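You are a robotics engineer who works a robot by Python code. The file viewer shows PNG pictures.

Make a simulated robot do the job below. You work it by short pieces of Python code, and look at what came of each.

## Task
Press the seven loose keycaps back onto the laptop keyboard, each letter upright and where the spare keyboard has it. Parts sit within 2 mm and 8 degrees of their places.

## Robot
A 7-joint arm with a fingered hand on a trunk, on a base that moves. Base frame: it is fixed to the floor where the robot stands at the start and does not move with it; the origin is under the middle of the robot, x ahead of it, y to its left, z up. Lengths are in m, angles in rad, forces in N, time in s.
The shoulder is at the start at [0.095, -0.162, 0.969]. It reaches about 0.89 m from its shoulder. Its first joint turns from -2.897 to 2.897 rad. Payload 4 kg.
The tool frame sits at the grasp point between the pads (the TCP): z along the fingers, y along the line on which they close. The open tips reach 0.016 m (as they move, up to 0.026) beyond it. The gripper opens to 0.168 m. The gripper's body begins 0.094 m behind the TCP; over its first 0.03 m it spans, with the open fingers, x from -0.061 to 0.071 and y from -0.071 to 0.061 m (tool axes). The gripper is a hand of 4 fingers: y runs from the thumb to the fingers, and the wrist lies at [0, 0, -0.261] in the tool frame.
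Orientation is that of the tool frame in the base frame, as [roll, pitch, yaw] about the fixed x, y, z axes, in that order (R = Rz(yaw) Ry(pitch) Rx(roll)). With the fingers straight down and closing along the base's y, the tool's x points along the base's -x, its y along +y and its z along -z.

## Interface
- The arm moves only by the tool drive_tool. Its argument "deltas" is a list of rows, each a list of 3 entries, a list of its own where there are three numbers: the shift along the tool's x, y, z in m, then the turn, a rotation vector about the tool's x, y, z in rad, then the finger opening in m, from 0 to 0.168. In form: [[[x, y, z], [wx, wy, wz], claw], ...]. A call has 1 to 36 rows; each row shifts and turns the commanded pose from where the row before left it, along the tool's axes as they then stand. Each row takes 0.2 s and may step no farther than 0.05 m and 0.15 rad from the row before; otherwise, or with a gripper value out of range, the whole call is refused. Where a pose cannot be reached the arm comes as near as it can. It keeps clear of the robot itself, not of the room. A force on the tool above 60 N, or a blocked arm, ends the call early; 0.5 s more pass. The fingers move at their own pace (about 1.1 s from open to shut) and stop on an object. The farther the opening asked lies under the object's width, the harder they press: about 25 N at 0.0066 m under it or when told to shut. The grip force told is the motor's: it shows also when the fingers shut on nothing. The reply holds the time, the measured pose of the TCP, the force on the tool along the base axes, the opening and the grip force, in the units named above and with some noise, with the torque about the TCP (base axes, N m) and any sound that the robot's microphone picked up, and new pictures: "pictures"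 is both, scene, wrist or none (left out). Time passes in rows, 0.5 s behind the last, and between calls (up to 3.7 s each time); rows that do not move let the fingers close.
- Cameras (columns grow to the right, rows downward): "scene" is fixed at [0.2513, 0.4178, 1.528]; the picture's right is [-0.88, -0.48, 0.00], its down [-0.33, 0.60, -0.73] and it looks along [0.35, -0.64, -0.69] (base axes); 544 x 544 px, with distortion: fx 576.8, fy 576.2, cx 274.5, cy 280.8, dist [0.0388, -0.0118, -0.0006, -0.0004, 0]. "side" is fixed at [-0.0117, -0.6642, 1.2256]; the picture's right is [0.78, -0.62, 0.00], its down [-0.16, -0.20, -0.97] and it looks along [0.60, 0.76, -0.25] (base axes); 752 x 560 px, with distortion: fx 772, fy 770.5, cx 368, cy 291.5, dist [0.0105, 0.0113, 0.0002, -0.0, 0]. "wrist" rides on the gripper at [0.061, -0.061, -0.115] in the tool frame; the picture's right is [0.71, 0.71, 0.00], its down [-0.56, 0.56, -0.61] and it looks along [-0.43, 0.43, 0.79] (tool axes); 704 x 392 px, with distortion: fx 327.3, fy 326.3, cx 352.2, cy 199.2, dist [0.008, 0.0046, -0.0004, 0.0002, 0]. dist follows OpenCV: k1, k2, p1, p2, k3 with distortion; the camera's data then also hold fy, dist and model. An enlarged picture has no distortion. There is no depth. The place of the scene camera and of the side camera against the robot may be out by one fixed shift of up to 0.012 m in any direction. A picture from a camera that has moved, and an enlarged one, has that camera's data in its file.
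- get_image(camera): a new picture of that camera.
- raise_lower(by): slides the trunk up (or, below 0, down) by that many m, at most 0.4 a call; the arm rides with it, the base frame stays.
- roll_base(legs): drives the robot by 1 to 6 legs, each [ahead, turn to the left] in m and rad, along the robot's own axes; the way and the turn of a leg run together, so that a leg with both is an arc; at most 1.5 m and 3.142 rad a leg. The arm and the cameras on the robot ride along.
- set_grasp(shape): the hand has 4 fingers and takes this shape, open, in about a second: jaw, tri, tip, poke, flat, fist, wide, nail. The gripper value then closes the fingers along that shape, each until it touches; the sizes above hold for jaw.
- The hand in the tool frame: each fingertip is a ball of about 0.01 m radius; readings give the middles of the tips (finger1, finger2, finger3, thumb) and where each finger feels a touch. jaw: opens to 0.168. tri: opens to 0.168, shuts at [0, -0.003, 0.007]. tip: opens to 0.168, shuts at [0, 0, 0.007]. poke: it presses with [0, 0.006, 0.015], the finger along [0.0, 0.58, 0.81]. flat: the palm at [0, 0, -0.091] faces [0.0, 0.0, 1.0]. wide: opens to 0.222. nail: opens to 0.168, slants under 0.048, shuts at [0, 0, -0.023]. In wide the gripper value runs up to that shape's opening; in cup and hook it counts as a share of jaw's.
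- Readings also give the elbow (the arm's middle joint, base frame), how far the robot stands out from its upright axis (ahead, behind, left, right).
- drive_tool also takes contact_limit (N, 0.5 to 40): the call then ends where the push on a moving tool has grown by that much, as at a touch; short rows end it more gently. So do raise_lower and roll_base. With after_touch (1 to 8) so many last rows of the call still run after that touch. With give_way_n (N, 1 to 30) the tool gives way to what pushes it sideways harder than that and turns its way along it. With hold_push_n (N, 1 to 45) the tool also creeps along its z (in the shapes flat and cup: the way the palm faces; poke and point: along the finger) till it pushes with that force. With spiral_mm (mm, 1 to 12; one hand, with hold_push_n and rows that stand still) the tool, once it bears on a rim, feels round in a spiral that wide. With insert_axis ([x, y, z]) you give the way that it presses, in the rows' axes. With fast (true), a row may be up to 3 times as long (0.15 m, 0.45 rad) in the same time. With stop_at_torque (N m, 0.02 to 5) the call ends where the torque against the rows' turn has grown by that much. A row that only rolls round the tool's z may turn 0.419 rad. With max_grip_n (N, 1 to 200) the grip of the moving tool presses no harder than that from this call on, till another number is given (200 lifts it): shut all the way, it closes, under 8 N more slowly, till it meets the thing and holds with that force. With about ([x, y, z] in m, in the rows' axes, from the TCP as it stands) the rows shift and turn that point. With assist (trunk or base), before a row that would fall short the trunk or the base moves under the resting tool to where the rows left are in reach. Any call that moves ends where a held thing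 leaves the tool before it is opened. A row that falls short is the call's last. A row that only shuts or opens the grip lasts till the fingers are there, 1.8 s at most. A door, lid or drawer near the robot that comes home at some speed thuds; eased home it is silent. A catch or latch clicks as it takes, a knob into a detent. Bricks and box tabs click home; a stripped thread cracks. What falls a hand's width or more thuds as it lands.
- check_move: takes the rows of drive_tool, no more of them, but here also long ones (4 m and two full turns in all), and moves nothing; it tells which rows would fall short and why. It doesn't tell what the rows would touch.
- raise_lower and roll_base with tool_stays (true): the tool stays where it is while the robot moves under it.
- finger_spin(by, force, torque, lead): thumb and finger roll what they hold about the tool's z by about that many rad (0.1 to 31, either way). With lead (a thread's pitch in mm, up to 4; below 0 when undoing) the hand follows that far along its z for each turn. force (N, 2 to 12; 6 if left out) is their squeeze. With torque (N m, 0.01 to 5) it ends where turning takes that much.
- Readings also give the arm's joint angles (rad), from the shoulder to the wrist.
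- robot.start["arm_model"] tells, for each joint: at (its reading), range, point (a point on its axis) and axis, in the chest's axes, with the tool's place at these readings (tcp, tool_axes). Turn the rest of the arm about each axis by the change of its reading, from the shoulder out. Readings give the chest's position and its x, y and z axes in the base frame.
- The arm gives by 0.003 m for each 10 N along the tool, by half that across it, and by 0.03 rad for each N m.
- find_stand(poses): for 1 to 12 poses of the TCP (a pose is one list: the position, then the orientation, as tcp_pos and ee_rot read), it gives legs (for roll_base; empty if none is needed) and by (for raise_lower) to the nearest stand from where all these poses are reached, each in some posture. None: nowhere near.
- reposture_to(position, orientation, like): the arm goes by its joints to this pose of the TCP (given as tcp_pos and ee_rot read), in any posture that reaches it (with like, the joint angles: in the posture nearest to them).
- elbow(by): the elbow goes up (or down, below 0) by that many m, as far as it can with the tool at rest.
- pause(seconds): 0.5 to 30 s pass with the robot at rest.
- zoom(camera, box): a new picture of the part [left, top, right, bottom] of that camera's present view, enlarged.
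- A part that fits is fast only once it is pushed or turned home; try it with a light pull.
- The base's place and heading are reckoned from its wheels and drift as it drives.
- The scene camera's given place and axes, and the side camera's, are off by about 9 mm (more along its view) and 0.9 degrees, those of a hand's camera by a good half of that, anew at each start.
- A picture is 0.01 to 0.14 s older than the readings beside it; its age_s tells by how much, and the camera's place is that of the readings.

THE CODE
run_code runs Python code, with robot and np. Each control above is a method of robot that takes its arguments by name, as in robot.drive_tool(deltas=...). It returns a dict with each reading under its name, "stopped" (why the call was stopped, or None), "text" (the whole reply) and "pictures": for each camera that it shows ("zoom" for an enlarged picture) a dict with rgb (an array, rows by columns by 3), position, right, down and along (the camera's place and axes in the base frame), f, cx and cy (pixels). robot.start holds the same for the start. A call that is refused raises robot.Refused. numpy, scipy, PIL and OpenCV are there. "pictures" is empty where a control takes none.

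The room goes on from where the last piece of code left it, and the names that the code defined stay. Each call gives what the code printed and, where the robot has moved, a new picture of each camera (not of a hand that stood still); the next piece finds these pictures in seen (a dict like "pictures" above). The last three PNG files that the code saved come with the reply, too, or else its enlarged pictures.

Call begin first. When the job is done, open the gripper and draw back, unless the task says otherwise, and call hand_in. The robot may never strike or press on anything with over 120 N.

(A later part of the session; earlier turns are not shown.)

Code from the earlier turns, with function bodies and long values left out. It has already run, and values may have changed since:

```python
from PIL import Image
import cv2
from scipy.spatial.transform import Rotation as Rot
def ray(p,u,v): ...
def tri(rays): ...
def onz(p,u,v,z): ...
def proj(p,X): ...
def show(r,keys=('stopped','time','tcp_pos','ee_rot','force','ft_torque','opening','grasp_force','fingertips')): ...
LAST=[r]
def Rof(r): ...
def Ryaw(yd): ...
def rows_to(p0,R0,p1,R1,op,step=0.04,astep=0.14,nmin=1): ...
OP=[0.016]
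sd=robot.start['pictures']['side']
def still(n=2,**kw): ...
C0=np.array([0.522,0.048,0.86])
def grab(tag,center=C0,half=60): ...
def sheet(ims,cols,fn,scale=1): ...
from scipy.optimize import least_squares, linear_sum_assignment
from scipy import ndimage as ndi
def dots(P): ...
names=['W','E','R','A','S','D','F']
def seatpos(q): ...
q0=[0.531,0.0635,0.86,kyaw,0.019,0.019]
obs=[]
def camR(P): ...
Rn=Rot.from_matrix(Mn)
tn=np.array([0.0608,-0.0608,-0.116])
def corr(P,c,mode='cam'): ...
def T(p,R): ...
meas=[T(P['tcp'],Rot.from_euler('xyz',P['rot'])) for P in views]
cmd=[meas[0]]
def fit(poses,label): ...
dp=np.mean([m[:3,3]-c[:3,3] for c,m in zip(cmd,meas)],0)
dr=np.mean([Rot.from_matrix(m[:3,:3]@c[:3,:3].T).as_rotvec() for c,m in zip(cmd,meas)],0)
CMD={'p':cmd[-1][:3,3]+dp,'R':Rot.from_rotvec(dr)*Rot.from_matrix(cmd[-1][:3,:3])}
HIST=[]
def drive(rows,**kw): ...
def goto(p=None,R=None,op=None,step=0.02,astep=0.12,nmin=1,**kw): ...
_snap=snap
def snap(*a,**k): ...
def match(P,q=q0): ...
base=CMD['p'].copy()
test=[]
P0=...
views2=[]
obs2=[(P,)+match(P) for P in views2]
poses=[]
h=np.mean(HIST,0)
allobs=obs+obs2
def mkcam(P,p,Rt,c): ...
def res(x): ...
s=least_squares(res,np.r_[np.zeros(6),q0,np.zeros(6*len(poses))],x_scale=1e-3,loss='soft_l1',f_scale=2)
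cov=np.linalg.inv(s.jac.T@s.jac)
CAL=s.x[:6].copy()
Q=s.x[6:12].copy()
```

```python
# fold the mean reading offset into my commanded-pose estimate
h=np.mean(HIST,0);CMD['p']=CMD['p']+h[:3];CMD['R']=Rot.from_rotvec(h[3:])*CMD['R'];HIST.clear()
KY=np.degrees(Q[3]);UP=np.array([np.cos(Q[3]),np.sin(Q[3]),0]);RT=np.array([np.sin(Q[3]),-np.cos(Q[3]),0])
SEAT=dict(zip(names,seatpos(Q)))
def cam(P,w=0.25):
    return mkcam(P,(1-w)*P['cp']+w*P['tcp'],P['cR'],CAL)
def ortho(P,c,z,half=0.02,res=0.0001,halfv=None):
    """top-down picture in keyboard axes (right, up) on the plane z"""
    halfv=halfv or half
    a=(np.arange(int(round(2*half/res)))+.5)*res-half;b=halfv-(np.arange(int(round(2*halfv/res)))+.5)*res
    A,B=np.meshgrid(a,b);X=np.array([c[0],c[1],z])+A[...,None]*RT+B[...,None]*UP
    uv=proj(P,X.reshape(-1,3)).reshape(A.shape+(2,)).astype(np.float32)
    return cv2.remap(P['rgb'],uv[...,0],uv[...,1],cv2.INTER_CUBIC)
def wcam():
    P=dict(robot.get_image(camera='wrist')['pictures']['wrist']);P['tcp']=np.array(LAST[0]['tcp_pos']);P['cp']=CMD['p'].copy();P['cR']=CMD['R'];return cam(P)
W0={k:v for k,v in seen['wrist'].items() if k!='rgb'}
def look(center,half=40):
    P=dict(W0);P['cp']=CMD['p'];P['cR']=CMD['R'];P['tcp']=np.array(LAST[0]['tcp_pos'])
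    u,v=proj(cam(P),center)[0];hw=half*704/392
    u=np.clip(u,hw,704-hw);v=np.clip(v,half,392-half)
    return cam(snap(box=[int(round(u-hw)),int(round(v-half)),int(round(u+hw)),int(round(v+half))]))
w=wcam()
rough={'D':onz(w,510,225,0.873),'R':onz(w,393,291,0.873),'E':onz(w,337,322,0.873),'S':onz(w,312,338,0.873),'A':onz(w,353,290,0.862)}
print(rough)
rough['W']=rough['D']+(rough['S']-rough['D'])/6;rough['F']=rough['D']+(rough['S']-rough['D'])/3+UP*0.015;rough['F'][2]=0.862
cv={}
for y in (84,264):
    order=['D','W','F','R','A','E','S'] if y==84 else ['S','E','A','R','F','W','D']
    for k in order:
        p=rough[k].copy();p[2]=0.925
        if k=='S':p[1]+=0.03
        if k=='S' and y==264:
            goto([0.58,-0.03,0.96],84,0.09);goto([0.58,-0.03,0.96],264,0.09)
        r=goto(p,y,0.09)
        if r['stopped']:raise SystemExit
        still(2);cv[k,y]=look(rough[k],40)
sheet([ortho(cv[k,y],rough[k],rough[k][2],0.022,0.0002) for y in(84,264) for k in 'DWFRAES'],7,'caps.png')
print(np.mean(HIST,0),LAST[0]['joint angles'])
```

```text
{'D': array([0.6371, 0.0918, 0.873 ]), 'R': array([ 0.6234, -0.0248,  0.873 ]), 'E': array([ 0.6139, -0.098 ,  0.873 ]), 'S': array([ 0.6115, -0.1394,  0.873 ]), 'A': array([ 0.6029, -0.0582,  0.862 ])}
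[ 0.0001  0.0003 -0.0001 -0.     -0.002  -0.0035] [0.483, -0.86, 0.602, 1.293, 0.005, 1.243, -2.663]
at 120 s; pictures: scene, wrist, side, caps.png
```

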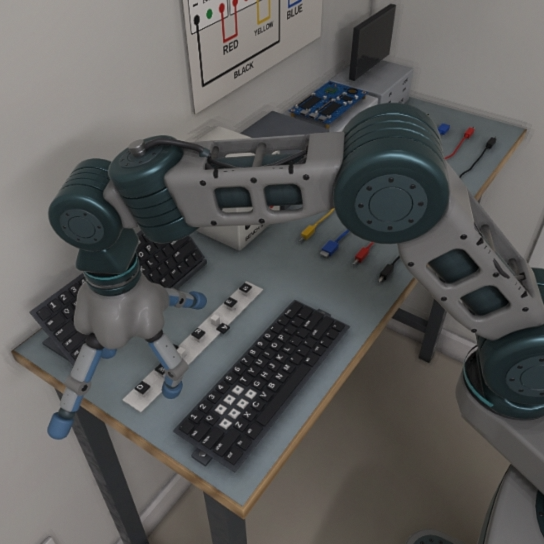

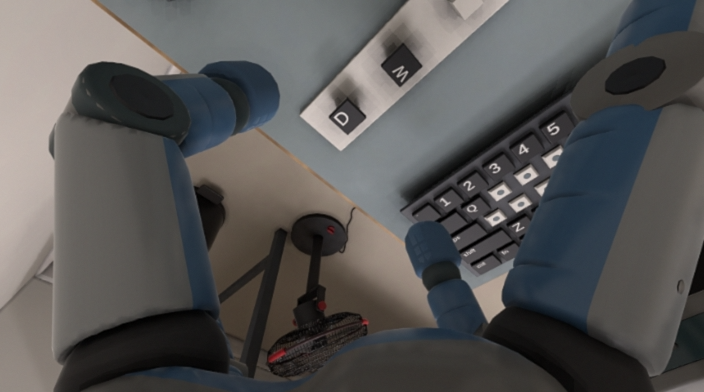

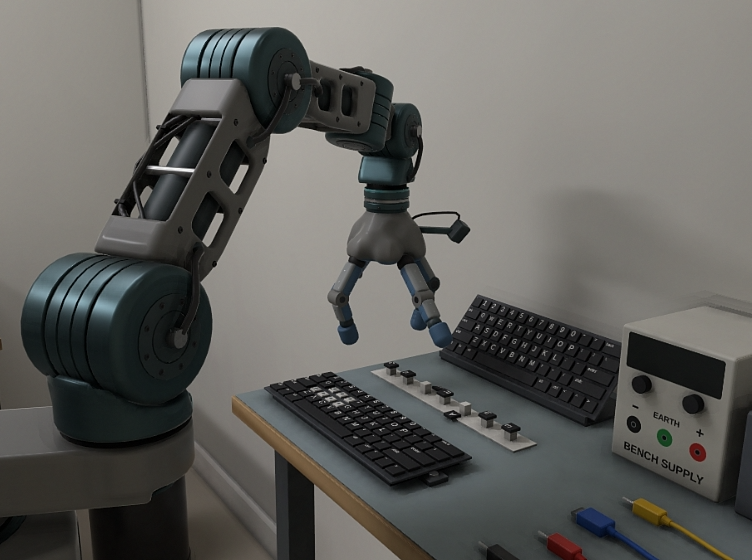

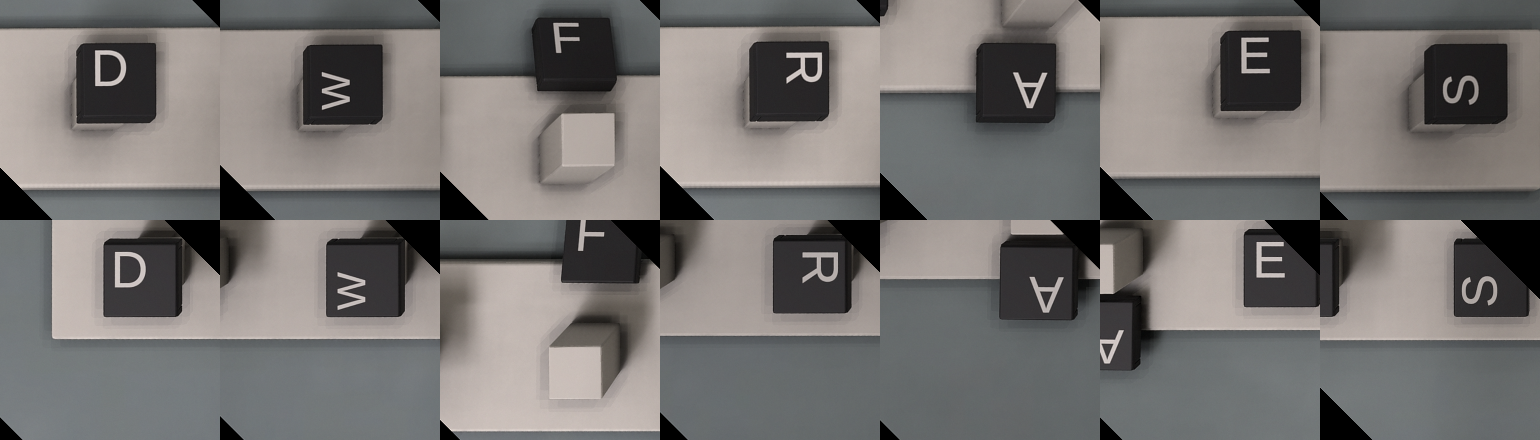

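```python
def o2w(c,z,half,res,u,v,halfv=None):
    halfv=halfv or half
    return np.array([c[0],c[1],z])+((u+.5)*res-half)*RT+(halfv-(v+.5)*res)*UP
def letter(P,c,z,half=0.022,res=0.0001,near=None):
    im=ortho(P,c,z,half,res).astype(float).mean(2)
    valid=im>3
    dark=(im<85)&valid
    lab,n=ndi.label(ndi.binary_opening(dark,iterations=2))
    best=None
    for i in range(1,n+1):
        m=lab==i
        if m.sum()<6000: continue
        ys,xs=np.nonzero(m);hull=np.zeros(im.shape,np.uint8);cv2.fillConvexPoly(hull,cv2.convexHull(np.stack([xs,ys],1).astype(np.int32)),1)
        d=np.hypot(xs.mean()-im.shape[1]/2,ys.mean()-im.shape[0]/2)
        if best is None or d<best[0]:best=(d,hull)
    m=ndi.binary_erosion(best[1],iterations=6)&(im>110)
    ys,xs=np.nonzero(m)
    return o2w(c,z,half,res,xs.mean(),ys.mean()),m.sum()
LET={}
for k in 'DWFRAES':
    rays=[]
    for y in(84,264):
        P=cv[k,y];X,n=letter(P,rough[k]+RT*0.006,rough[k][2],0.026)
        d=X-P['position'];rays.append((P['position'],d/np.linalg.norm(d)))
    X,e=tri(rays);LET[k]=X;print(k,X,np.round(np.array(e)*1e3,2))
sheet([ortho(cv[k,y],LET[k],LET[k][2],0.016,0.00015) for y in(84,264) for k in 'DWFRAES'],7,'caps.png')
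sheet([cv[k,y]['rgb'] for k in 'FA' for y in(84,264)],2,'raw.png')
```

```text
D [0.6482 0.0884 0.8659] [0.18 0.18]
W [0.6398 0.0489 0.865 ] [0.78 0.78]
F [0.6435 0.0052 0.8675] [4.38 4.38]
R [ 0.6339 -0.035   0.8674] [0.67 0.67]
A [ 0.6109 -0.0663  0.8604] [1.69 1.69]
E [ 0.6255 -0.1096  0.8686] [0.02 0.02]
S [ 0.6167 -0.1493  0.8675] [0.01 0.01]
at 120 s; pictures: caps.png, raw.png
```

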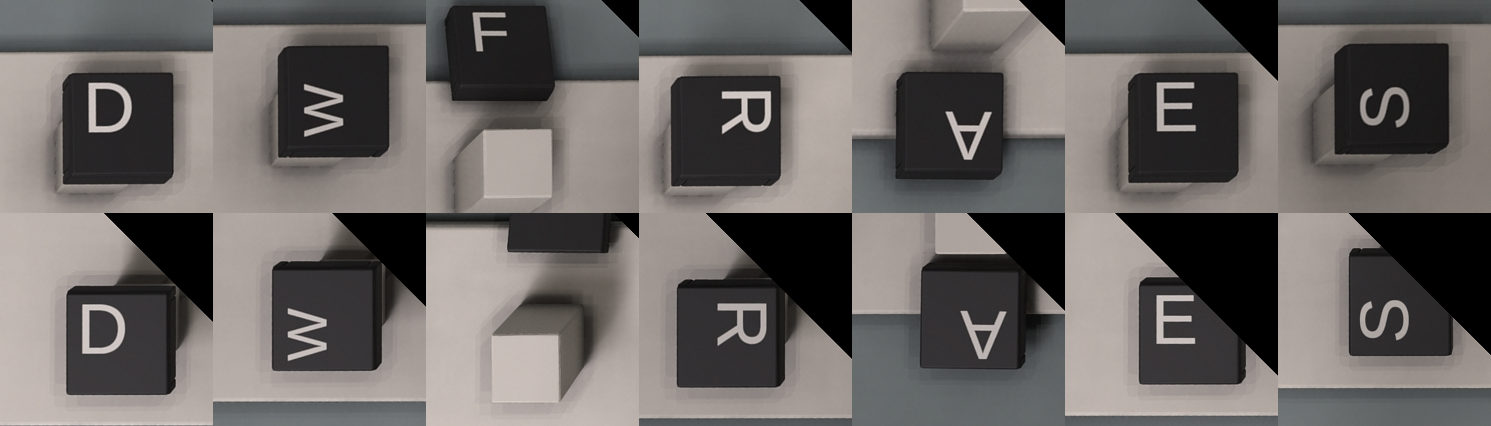

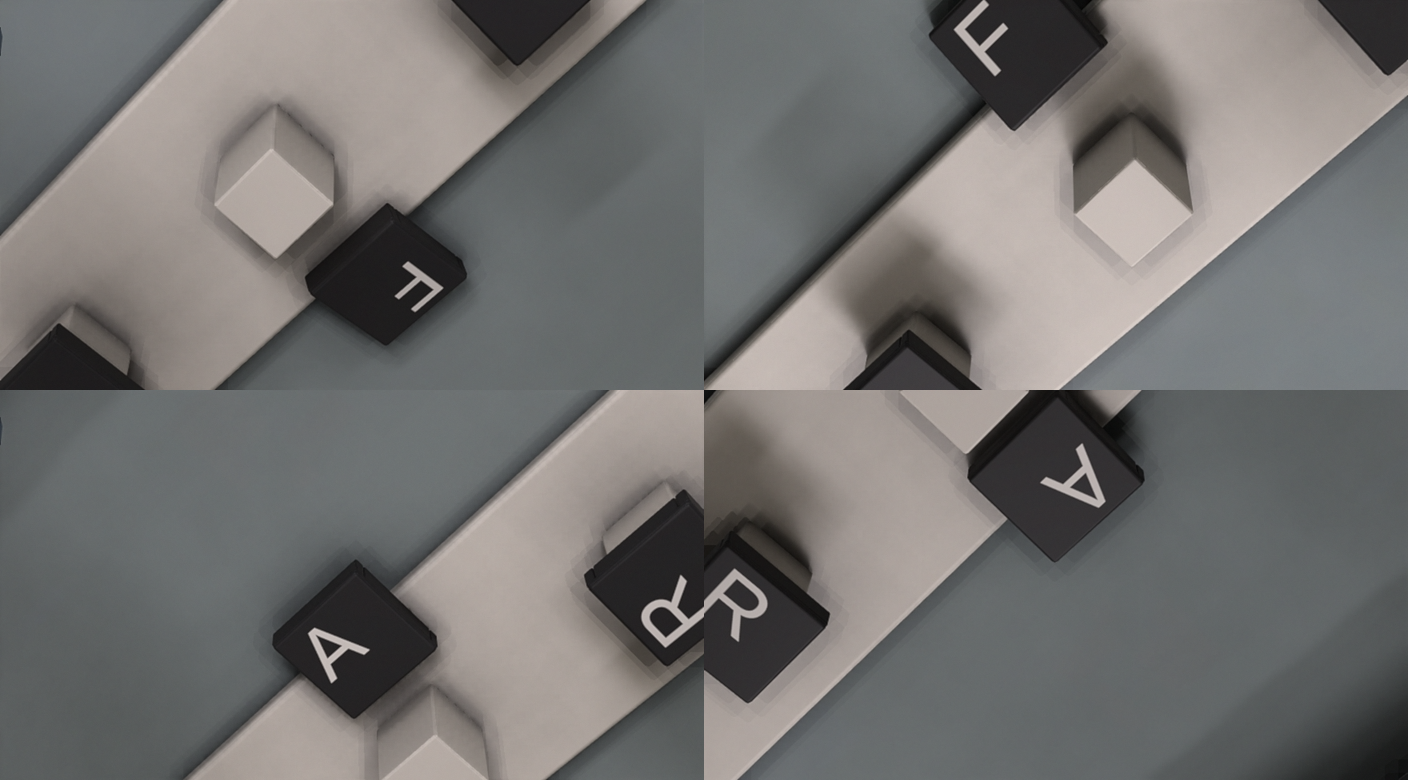

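```python
s1=robot.zoom(camera='side',box=[415,365,540,458])['pictures']['zoom']
s2=robot.zoom(camera='side',box=[275,350,400,443])['pictures']['zoom']
s3=robot.zoom(camera='side',box=[365,340,490,433])['pictures']['zoom']
def up(P,k=2,gam=0.7):
    im=(255*(P['rgb']/255.)**gam).astype(np.uint8);return cv2.resize(im,None,fx=k,fy=k,interpolation=cv2.INTER_CUBIC)
Image.fromarray(up(s1)).save('a.png');Image.fromarray(up(s2)).save('b.png');Image.fromarray(up(s3)).save('c.png')
print(s1['f'],s1['cx'],s1['cy'])
```

```text
4648.1 -282.9 -442.9
at 120 s; pictures: a.png, b.png, c.png
```

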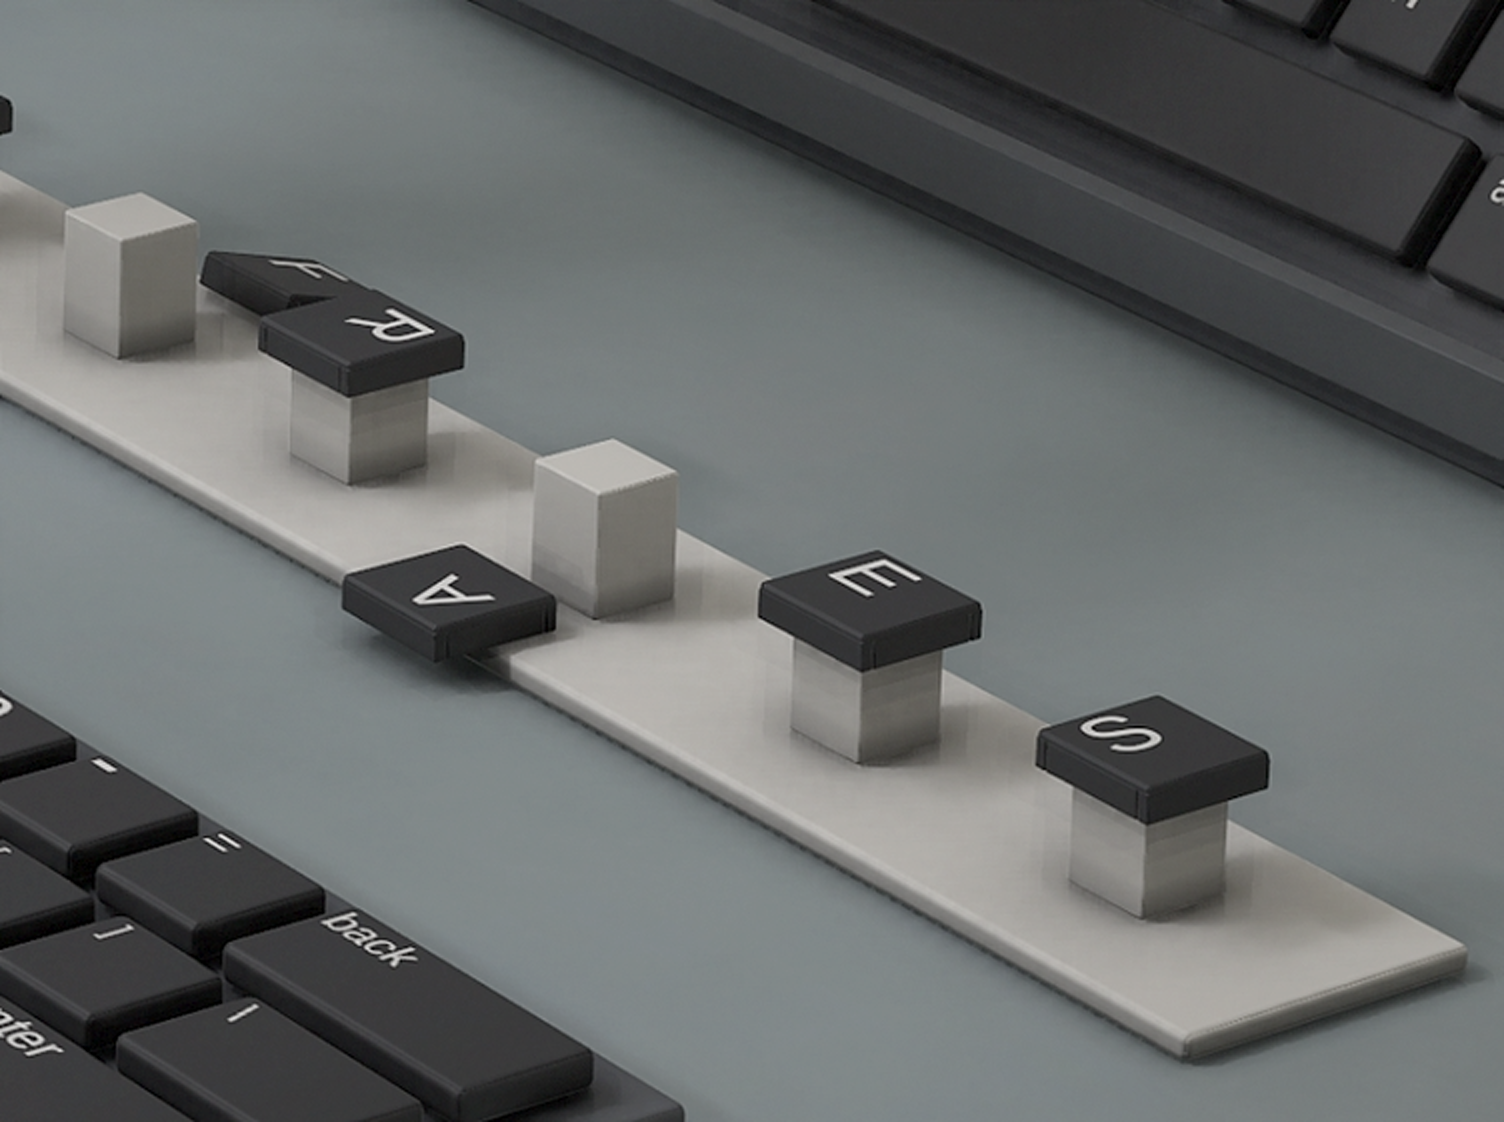

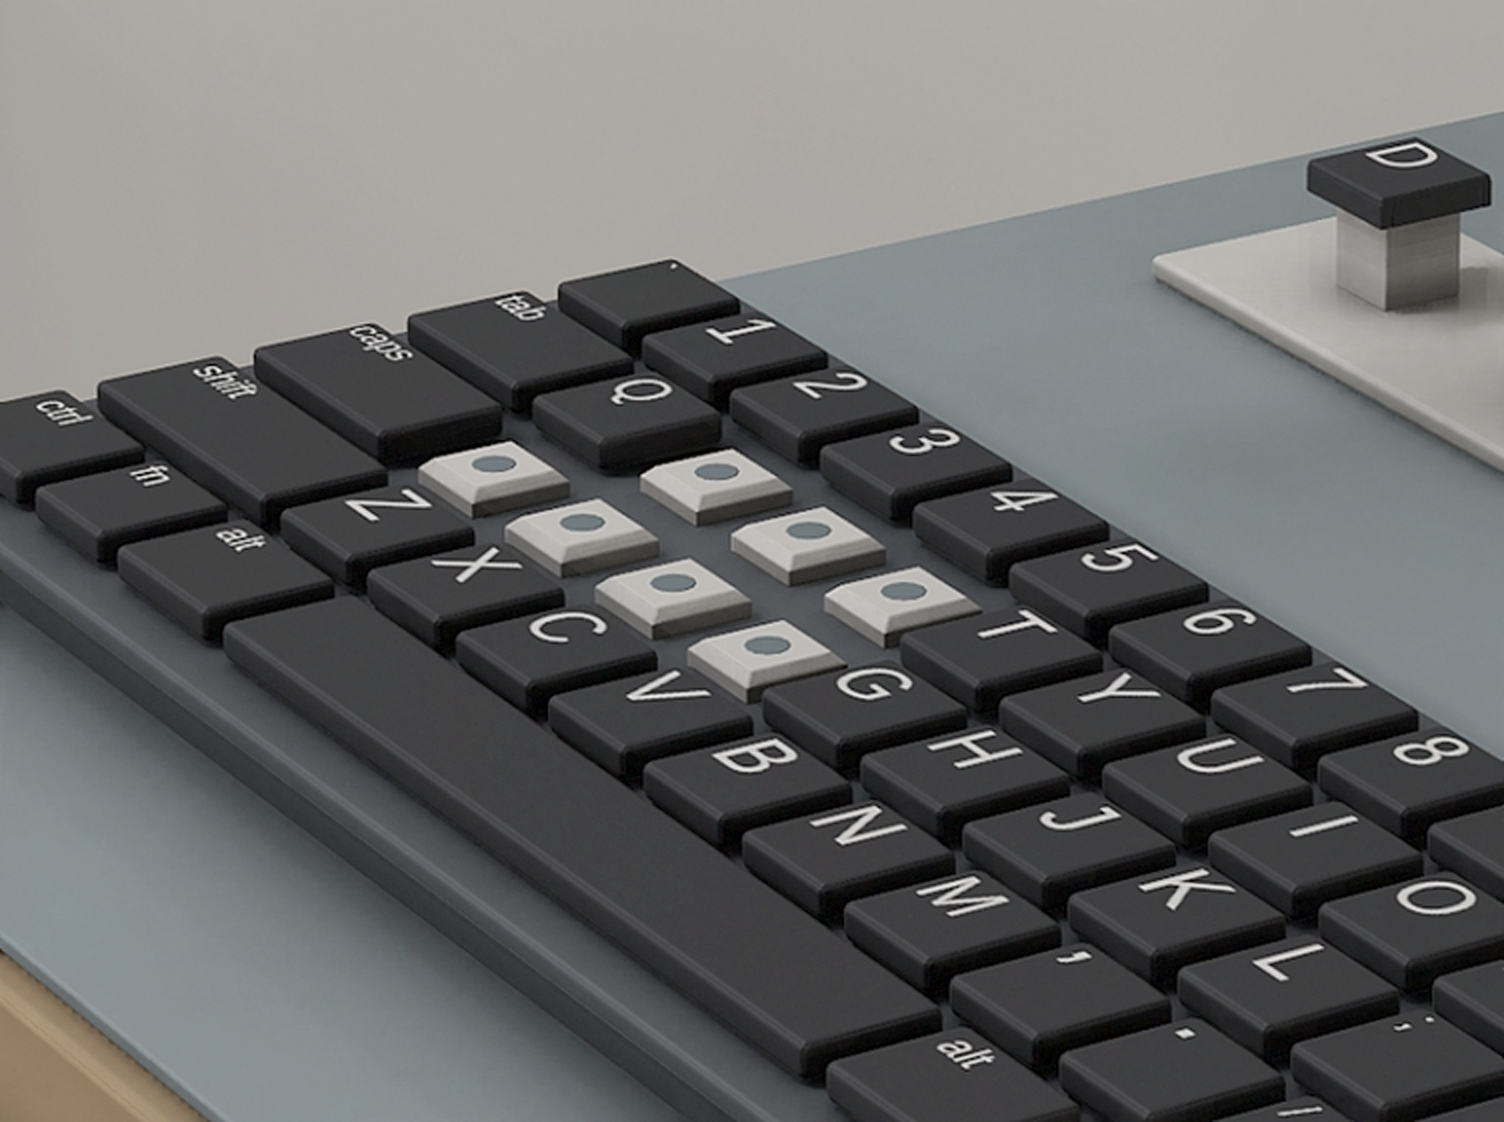

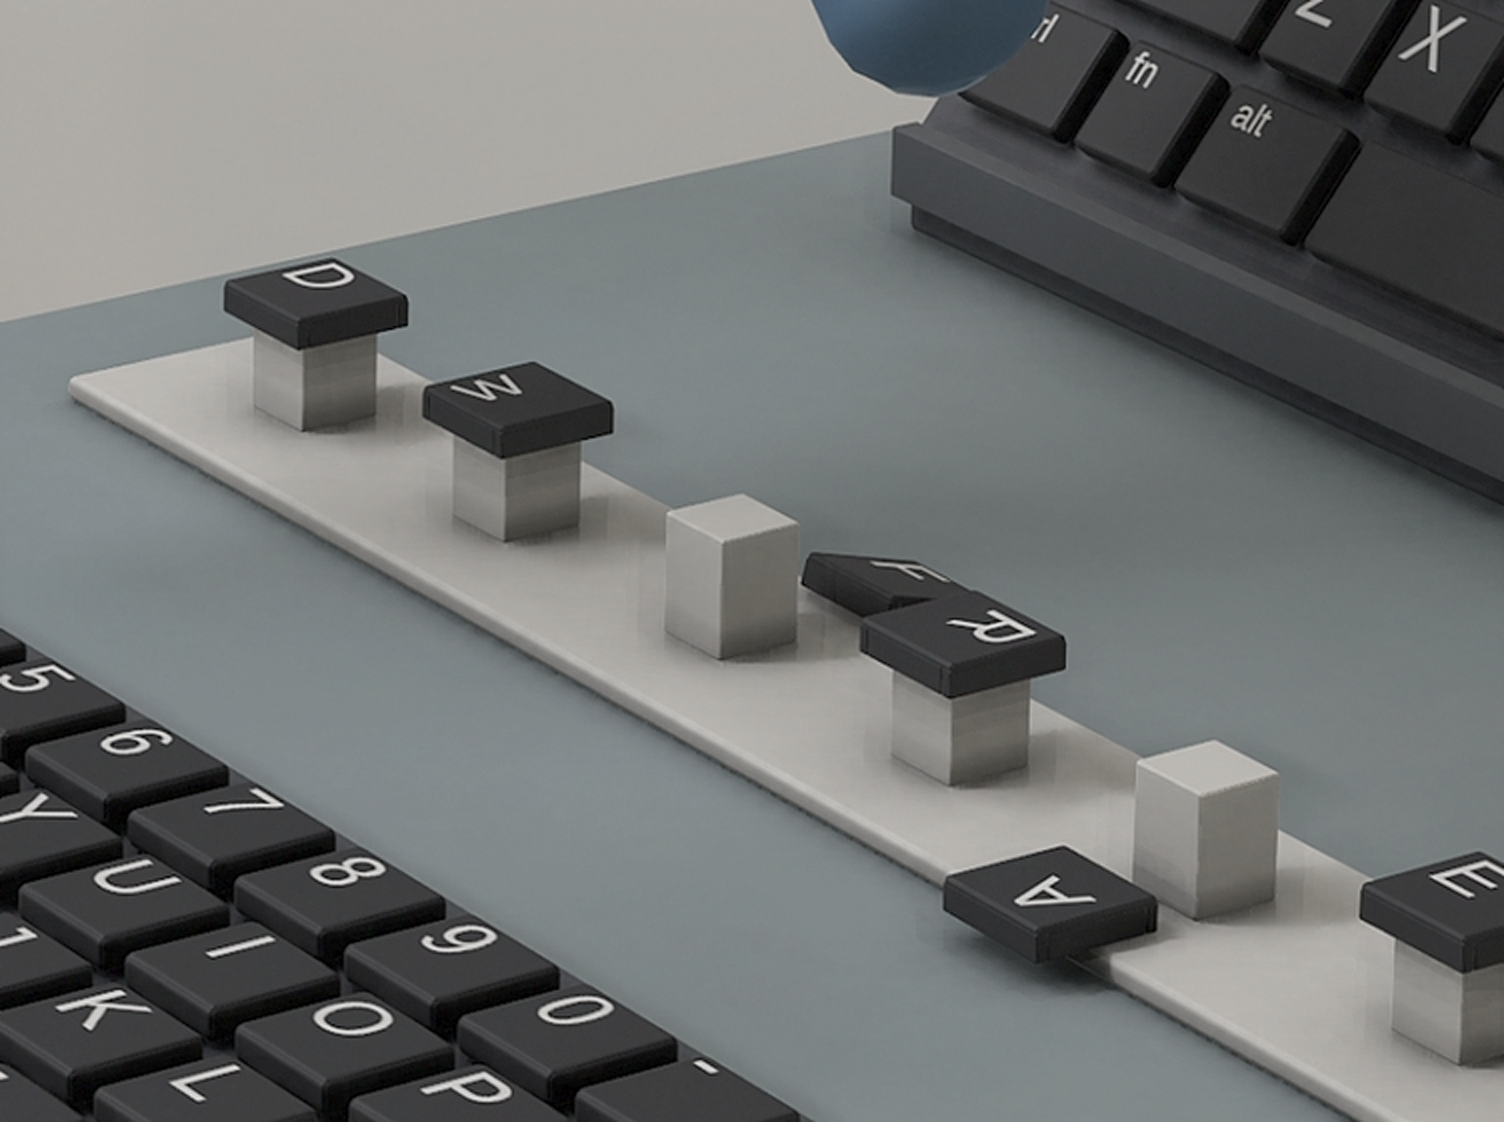

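```python
goto([0.60,0.04,0.96],264,0.03);goto([0.59,0.02,0.96],KY+90,0.016)
goto([0.590,0.02,0.878],KY+90,0.016,step=0.012)
def mf(n=4):
    r=still(n);return np.array(r['mean force']),r
f0,r=mf(6);print(f0);show(r)
def side(center,w=125):
    u,v=proj(sd,center)[0]+SOFF;h=w*560/752
    return robot.zoom(camera='side',box=[int(u-w/2),int(v-h/2),int(u-w/2)+w,int(v-h/2+h)])['pictures']['zoom']
SOFF=np.array([415+598/12.03,365+470/12.03])-proj(sd,[0.628,-0.0715,0.866])[0];print(SOFF)
for z in np.arange(0.874,0.862,-0.001):
    goto([0.590,0.02,z]);f,r=mf(4);print(round(z,4),(f-f0).round(2),r['tcp_pos'],r['fingertips'][1],r['fingertips'][3],[k for k in r if 'touch' in k or 'feel' in k])
    if (f-f0)[2]>1.5 or (f-f0)[2]<-1.5:break
print(r['text'])
Image.fromarray(up(side([0.59,0.02,0.862]))).save('a.png')
```

```text
[ 0.21 -0.04 -0.09]
{'stopped': None, 'time': 128.2, 'tcp_pos': [0.5958, 0.0299, 0.8784], 'ee_rot': [3.137, -0.002, -0.056], 'force': [0.3, -0.4, -0.1], 'ft_torque': [0.03, -0.01, 0.0], 'opening': 0.0176, 'grasp_force': 0.0, 'fingertips': [[0.1242, 0.0006, -0.0127], [0.0006, 0.017, 0.0064], [-0.1243, -0.0001, -0.0134], [0.0005, -0.0177, 0.0054]]}
[-15.5315   5.0821]
0.874 [0.05 0.06 0.29] [0.5946, 0.0304, 0.8731] [0.0006, 0.017, 0.0064] [0.0005, -0.0177, 0.0054] []
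0.873 [ 0.   -0.1   0.03] [0.5947, 0.0309, 0.8723] [0.0006, 0.017, 0.0064] [0.0005, -0.0177, 0.0054] []
0.872 [-0.1   0.04  0.07] [0.5947, 0.0309, 0.8723] [0.0006, 0.017, 0.0064] [0.0005, -0.0177, 0.0054] []
0.871 [-0.27  0.02  0.07] [0.5946, 0.0291, 0.871] [0.0006, 0.017, 0.0064] [0.0005, -0.0177, 0.0054] []
0.87 [ 0.06 -0.11  0.  ] [0.5948, 0.0314, 0.8716] [0.0006, 0.017, 0.0064] [0.0005, -0.0177, 0.0054] []
0.869 [-0.41 -0.24  0.15] [0.5955, 0.03, 0.8687] [0.0006, 0.017, 0.0064] [0.0005, -0.0177, 0.0054] []
0.868 [-0.37  0.21 -0.04] [0.5949, 0.0306, 0.8678] [0.0006, 0.017, 0.0064] [0.0005, -0.0177, 0.0054] []
0.867 [-0.18  0.29  1.79] [0.5949, 0.0305, 0.8675] [0.0006, 0.017, 0.0064] [-0.0006, -0.0168, 0.0067] ['touch']
time: 139.4
tcp_pos: [0.5949, 0.0305, 0.8675]
ee_rot: [3.139, -0.004, -0.056]
force: [-0.1, 0.6, 2.0]
mean force: [0.03, 0.25, 1.7]
ft_torque: [0.03, -0.02, 0.01]
opening: 0.0168
grasp_force: 0.0
shape: tip
fingertips: [[0.1242, 0.0006, -0.0127], [0.0006, 0.017, 0.0064], [-0.1243, -0.0001, -0.0134], [-0.0006, -0.0168, 0.0067]]
touch: [-, -, -, [-0.0005, -0.0172, 0.0182]]
joint angles: [1.037, -1.251, 1.215, 0.354, -1.48, 1.576, -2.962]
elbow: [0.3964, -0.0859, 1.0916]
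joints allow a turn about the tool's z of: [6.283, 0.0]
trunk travel left (down, up): [-0.519, 0.071]
robot x, y, heading: [0.0009, 0.001, -0.003]
stands out: [0.733, 0.255, 0.267, 0.267]
chest position: [0.0, -0.0005, 1.0341]
chest axes: [[1.0, 0.0, 0.0001], [0.0, 1.0, 0.0], [-0.0001, 0.0, 1.0]]
at 139 s; pictures: scene, wrist, side, a.png
```

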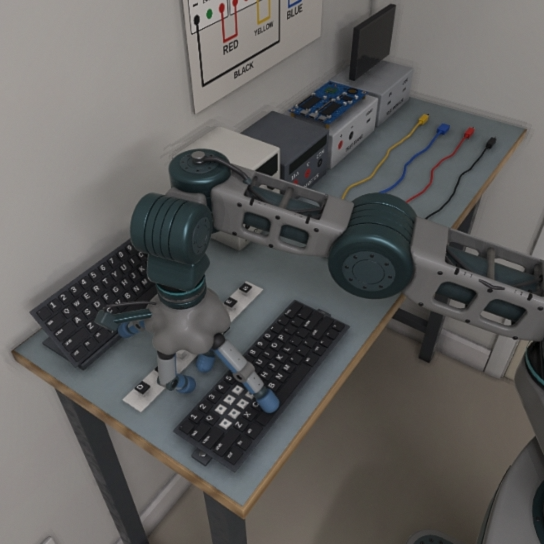

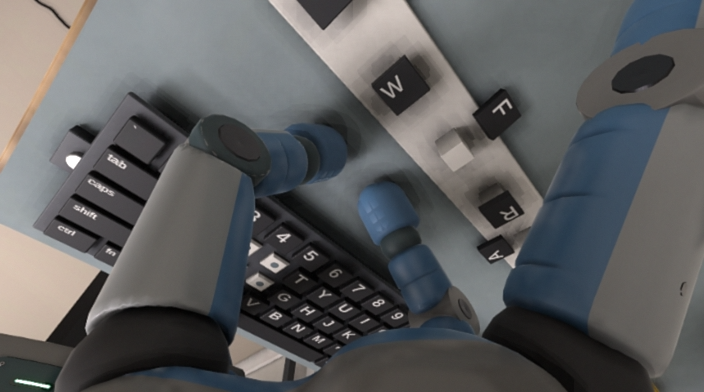

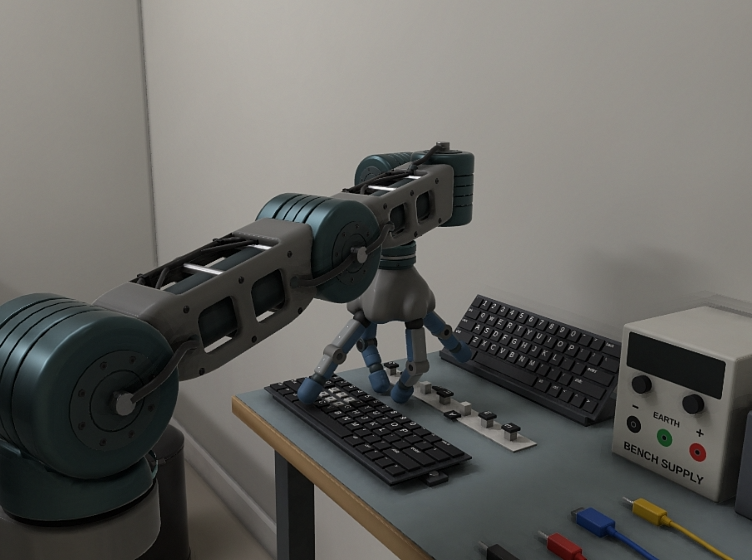

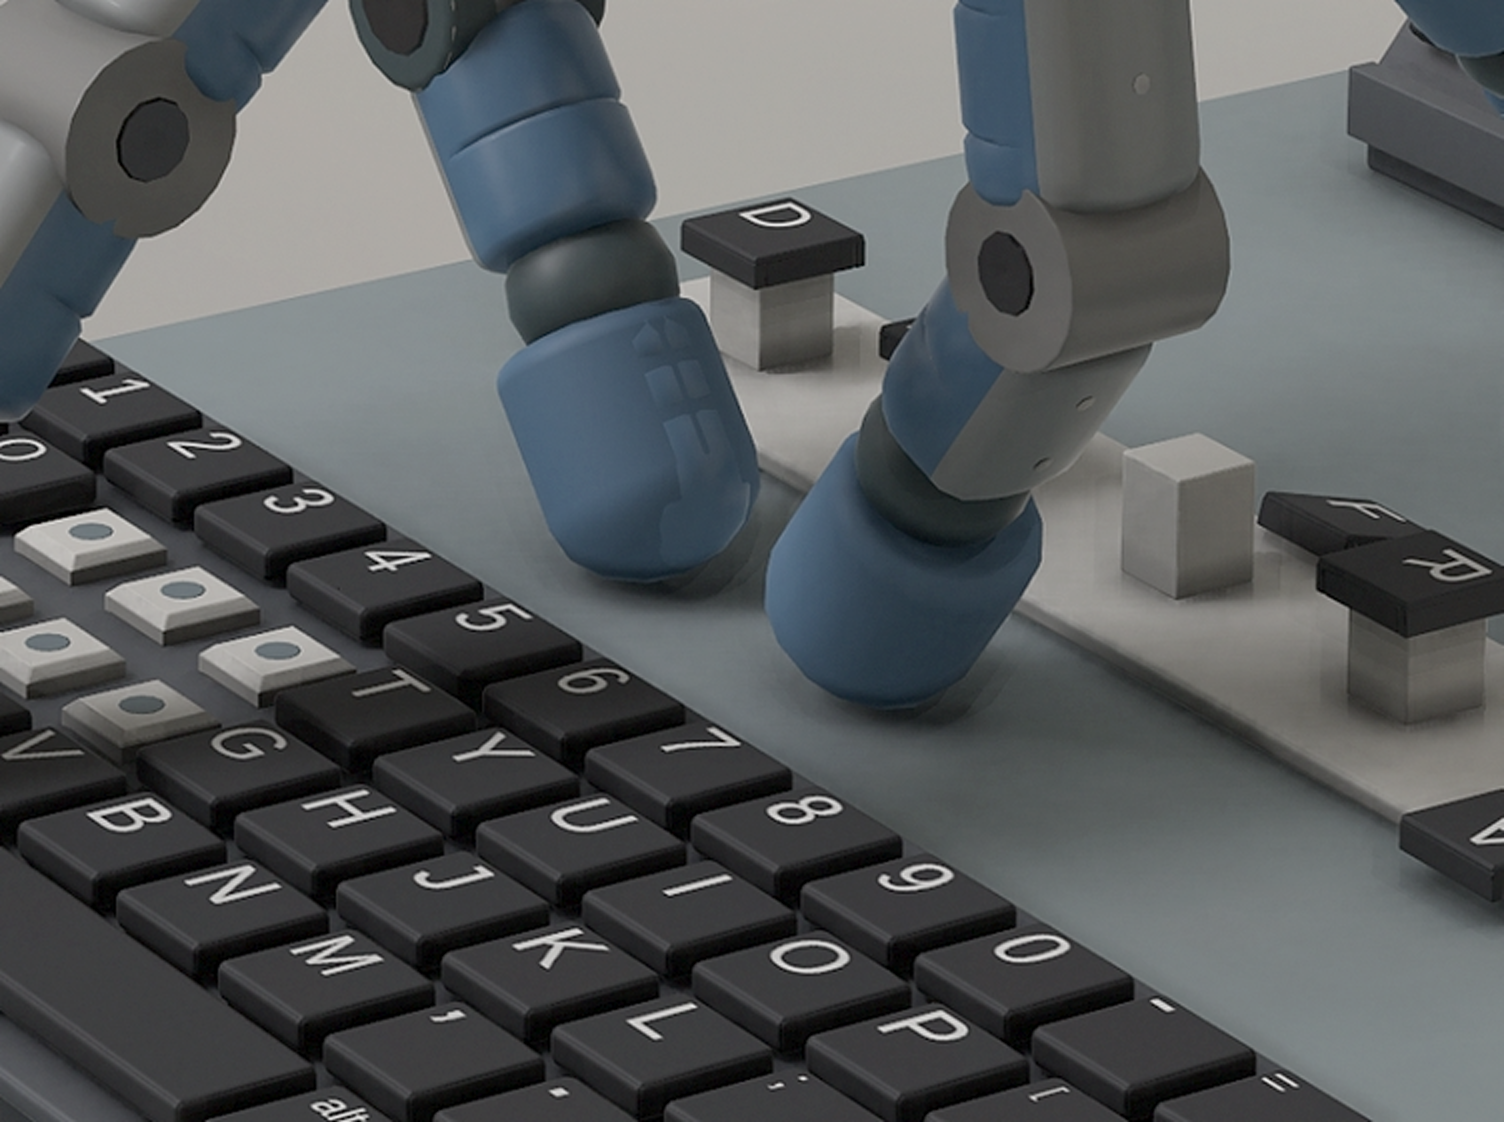

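```python
r=robot.drive_tool(deltas=[[[0,0,-0.005],[0,0,0],0.016]]*2+[[[0,0,-0.02],[0,0,0],0.016]]*5);LAST[0]=r;show(r);print(r['joint angles'])
CMD['p']=np.array(r['tcp_pos']);CMD['R']=Rof(r);HIST.clear()
YAW=[np.degrees(r['ee_rot'][2])+360]
_goto=goto
def goto(p=None,R=None,op=None,**kw):
    """R as a number is an unwrapped yaw in degrees; long turns are split so they go the intended way"""
    if p is None:p=CMD['p'].copy()
    p=np.array(p,float)
    if R is not None and np.isscalar(R):
        n=max(1,int(np.ceil(abs(R-YAW[0])/100)));p0=CMD['p'].copy();y0=YAW[0]
        for i in range(1,n+1):
            r=_goto(p0+(p-p0)*i/n,y0+(R-y0)*i/n,op,**kw);YAW[0]=y0+(R-y0)*i/n
            if r['stopped']:break
            chk(r)
    else:
        r=_goto(p,R,op,**kw)
        if not r['stopped']:chk(r)
    return r
def chk(r):
    e=np.linalg.norm(np.array(r['tcp_pos'])-CMD['p']);a=(Rof(r)*CMD['R'].inv()).magnitude()
    if e>0.006 or a>0.04 or 'short' in r['text']:
        print(r['text']);raise RuntimeError('pose not reached %.4f %.3f'%(e,a))
r=goto([0.57,0.02,0.98],264);print(r['joint angles'])
r=goto([0.55,0.02,0.98],KY+90);print(r['text'])
```

```text
{'stopped': None, 'time': 141.3, 'tcp_pos': [0.5932, 0.031, 0.9666], 'ee_rot': [3.136, -0.008, -0.062], 'force': [0.1, 0.0, -0.4], 'ft_torque': [0.0, 0.03, -0.06], 'opening': 0.0184, 'grasp_force': 0.0, 'fingertips': [[0.1242, 0.0006, -0.0127], [0.0006, 0.017, 0.0064], [-0.1243, -0.0001, -0.0134], [-0.0007, -0.0171, 0.0058]]}
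[0.789, -0.97, 0.808, 0.757, -1.445, 1.58, -3.025]
[1.105, -1.358, 0.733, 0.834, -0.846, 1.574, -1.937]
time: 151.3
tcp_pos: [0.5498, 0.0209, 0.9801]
ee_rot: [3.138, 0.0, 1.46]
force: [0.0, -0.6, 0.4]
ft_torque: [0.02, -0.02, 0.03]
opening: 0.0184
grasp_force: 0.2
shape: tip
fingertips: [[0.1242, 0.0006, -0.0127], [0.0006, 0.017, 0.0064], [-0.1243, -0.0001, -0.0134], [-0.0007, -0.0171, 0.0058]]
joint angles: [1.304, -1.784, 0.763, 0.806, 0.648, 1.567, -0.056]
elbow: [0.2889, -0.0625, 1.2043]
joints allow a turn about the tool's z of: [3.665, -4.712]
trunk travel left (down, up): [-0.519, 0.071]
robot x, y, heading: [0.0009, 0.001, -0.003]
stands out: [0.619, 0.255, 0.267, 0.267]
chest position: [-0.0007, 0.0011, 1.0399]
chest axes: [[1.0, 0.0, -0.0001], [0.0, 1.0, 0.0], [0.0001, 0.0, 1.0]]
at 151 s; pictures: scene, wrist, side
```

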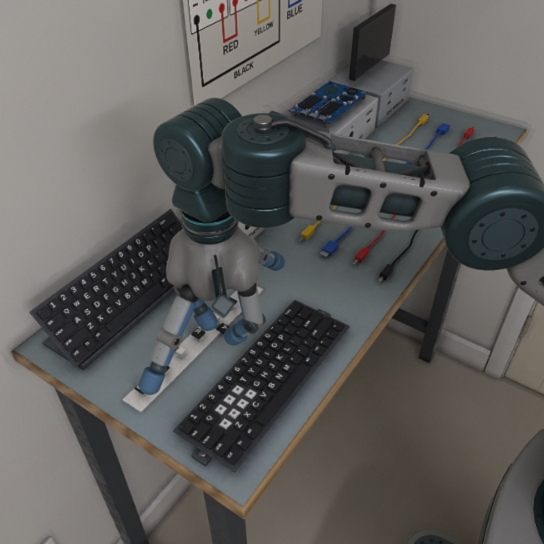

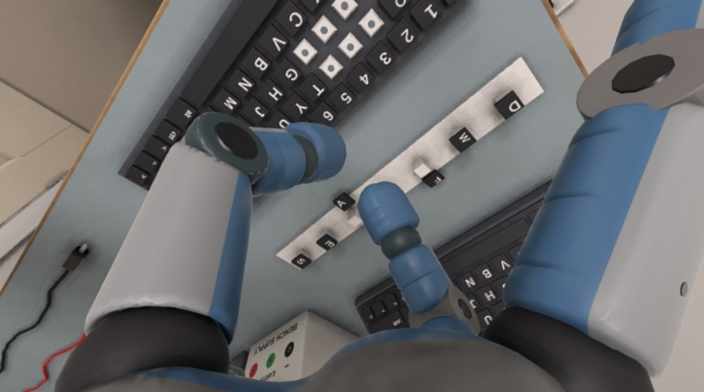

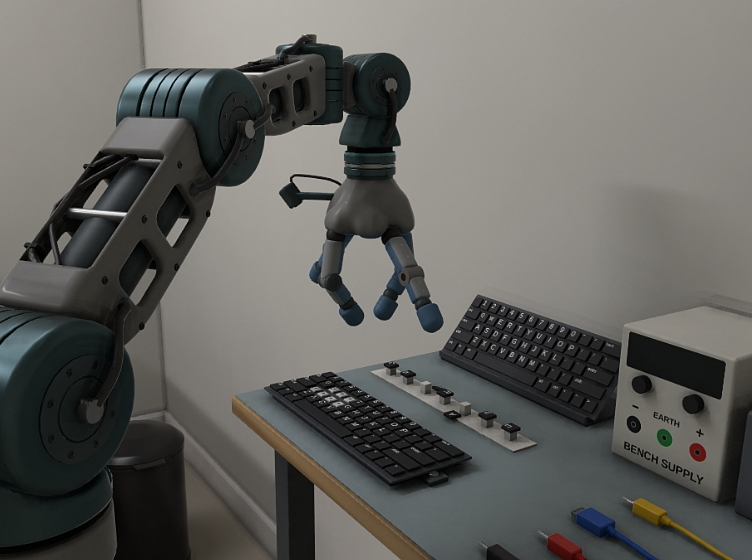

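```python
r=goto([0.55,0.0,1.05],KY+90)
r=robot.elbow(by=0.1);LAST[0]=r;print(r['text'])
```

```text
time: 154.4
tcp_pos: [0.5503, -0.0002, 1.0498]
ee_rot: [3.138, -0.001, 1.464]
force: [0.0, -0.3, -0.2]
ft_torque: [0.03, -0.01, 0.02]
opening: 0.0184
grasp_force: 0.1
shape: tip
fingertips: [[0.1242, 0.0006, -0.0127], [0.0006, 0.017, 0.0064], [-0.1243, -0.0001, -0.0134], [-0.0007, -0.0171, 0.0058]]
joint angles: [0.318, -0.469, 0.042, 1.616, -0.007, 1.48, 0.267]
elbow: [0.2613, -0.0426, 1.2991]
out of reach, approached as far as the arm can: row 1
trunk travel left (down, up): [-0.524, 0.066]
robot x, y, heading: [0.0009, 0.001, -0.003]
stands out: [0.619, 0.255, 0.267, 0.267]
chest position: [-0.0008, 0.0009, 1.0397]
chest axes: [[1.0, 0.0, 0.0], [0.0, 1.0, 0.0002], [0.0, -0.0002, 1.0]]
at 154 s; pictures: scene, wrist, side
```

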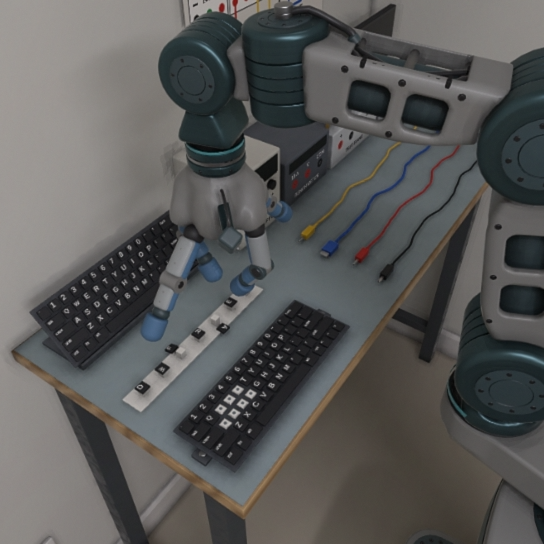

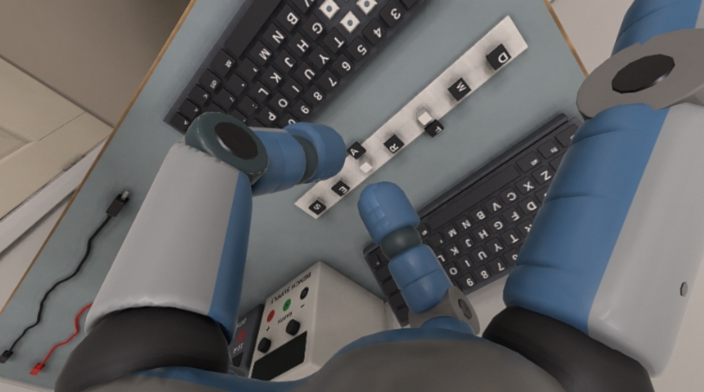

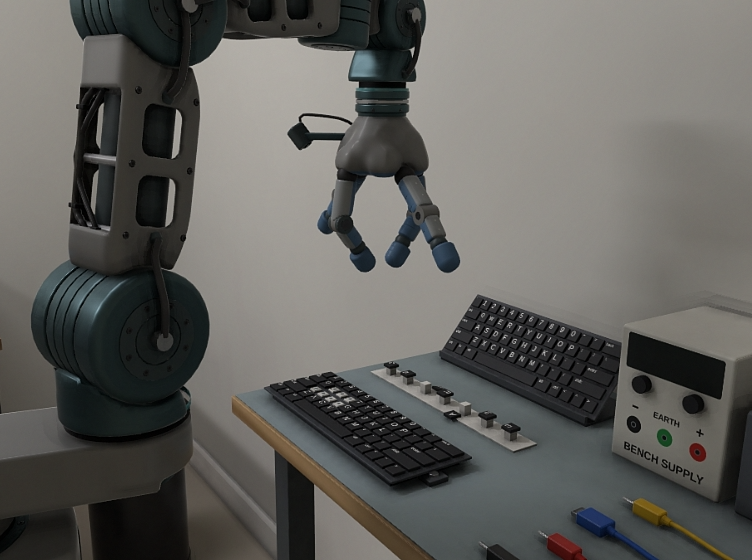

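```python
CMD['p']=np.array(r['tcp_pos']);CMD['R']=Ryaw(KY+90);HIST.clear()
REF=[]
for i,((P,d,j),(p,R)) in enumerate(zip(allobs,poses)):
    e=s.x[12+6*i:18+6*i];REF.append(mkcam(P,p+e[:3],Rot.from_rotvec(e[3:])*R,CAL))
KC=SEAT['E']-UP*0.0095
def blobs(P,c,z,half,halfv,res=0.00015,amin=3,amax=30):
    o=ortho(P,c,z,half,res,halfv).astype(float);g=o.min(2);valid=ndi.binary_erosion(o.max(2)>4,iterations=3)
    bg=cv2.morphologyEx(g,cv2.MORPH_OPEN,np.ones((15,15)))
    t=g-bg
    m=(t>45)&(bg<80)
    lab,n=ndi.label(m);out=[]
    for i,sl in enumerate(ndi.find_objects(lab),1):
        sl=tuple(slice(max(0,a.start-5),a.stop+5) for a in sl)
        mm=lab[sl]==i;a=mm.sum()*res*res*1e6
        if a<amin or a>amax or max(mm.shape)*res>0.012: continue
        md=ndi.binary_dilation(mm,iterations=3)
        if not valid[sl][md].all():continue
        w=np.clip(t[sl]-10,0,None)*md;yy,xx=np.mgrid[:mm.shape[0],:mm.shape[1]]
        hm=(t[sl]>0.5*np.percentile(t[sl][mm],90))&md
        out.append((o2w(c,z,half,res,(w*xx).sum()/w.sum()+sl[1].start,(w*yy).sum()/w.sum()+sl[0].start,halfv),hm.sum()*res*res*1e6))
    return out
ZK=0.8666
B=[blobs(P,KC,ZK,0.10,0.055) for P in REF]
cl=[]
for i,b in enumerate(B):
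    for X,a in b:
        for c in cl:
            if np.linalg.norm(c[0][1]-X)<0.002: c.append((i,X,a));break
        else: cl.append([(i,X,a)])
KL=[]
for c in cl:
    if len(c)<4: continue
    am=np.median([a for _,_,a in c]);c=[t for t in c if abs(t[2]/am-1)<0.2]
    if len(c)<4: continue
    rays=[(REF[i]['position'],(X-REF[i]['position'])/np.linalg.norm(X-REF[i]['position'])) for i,X,a in c]
    X,e=tri(rays);u=(X-SEAT['W'])@RT*1e3;v=(X-SEAT['W'])@UP*1e3
    print(len(c),round(u,2),round(v,2),round(X[2],5),round(am,1),round(np.mean(e)*1e3,3))
    if np.mean(e)<0.0002 and abs(X[2]-ZK)<0.002: KL.append((X,am,c))
Image.fromarray(ortho(REF[11],KC,ZK,0.075,0.00012,0.05)).save('a.png')
```

```text
11 -30.81 20.89 0.86696 14.1 0.033
17 -11.75 21.26 0.86698 15.5 0.028
22 7.66 21.31 0.86698 16.3 0.025
22 26.55 21.32 0.86698 16.0 0.024
17 -21.03 2.64 0.86699 15.6 0.021
17 54.89 3.59 0.86701 14.1 0.025
15 59.55 -16.81 0.867 19.9 0.025
20 12.16 -35.63 0.867 17.4 0.021
21 30.62 -35.7 0.867 16.9 0.031
15 50.03 -35.41 0.86701 16.5 0.033
9 68.82 -35.63 0.86704 26.2 0.028
16 45.21 21.51 0.86699 17.2 0.027
8 64.33 21.27 0.86698 18.2 0.039
8 73.94 3.08 0.86698 13.9 0.032
14 -6.93 -35.74 0.86699 17.6 0.022
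6 -44.08 -34.02 0.86693 8.0 0.042
8 -6.5 -53.27 0.86702 10.4 0.029
4 -47.76 -34.06 0.86697 5.4 0.037
6 78.74 -16.6 0.86703 21.4 0.029
4 88.11 -35.63 0.86703 23.8 0.033
at 154 s; pictures: a.png
```

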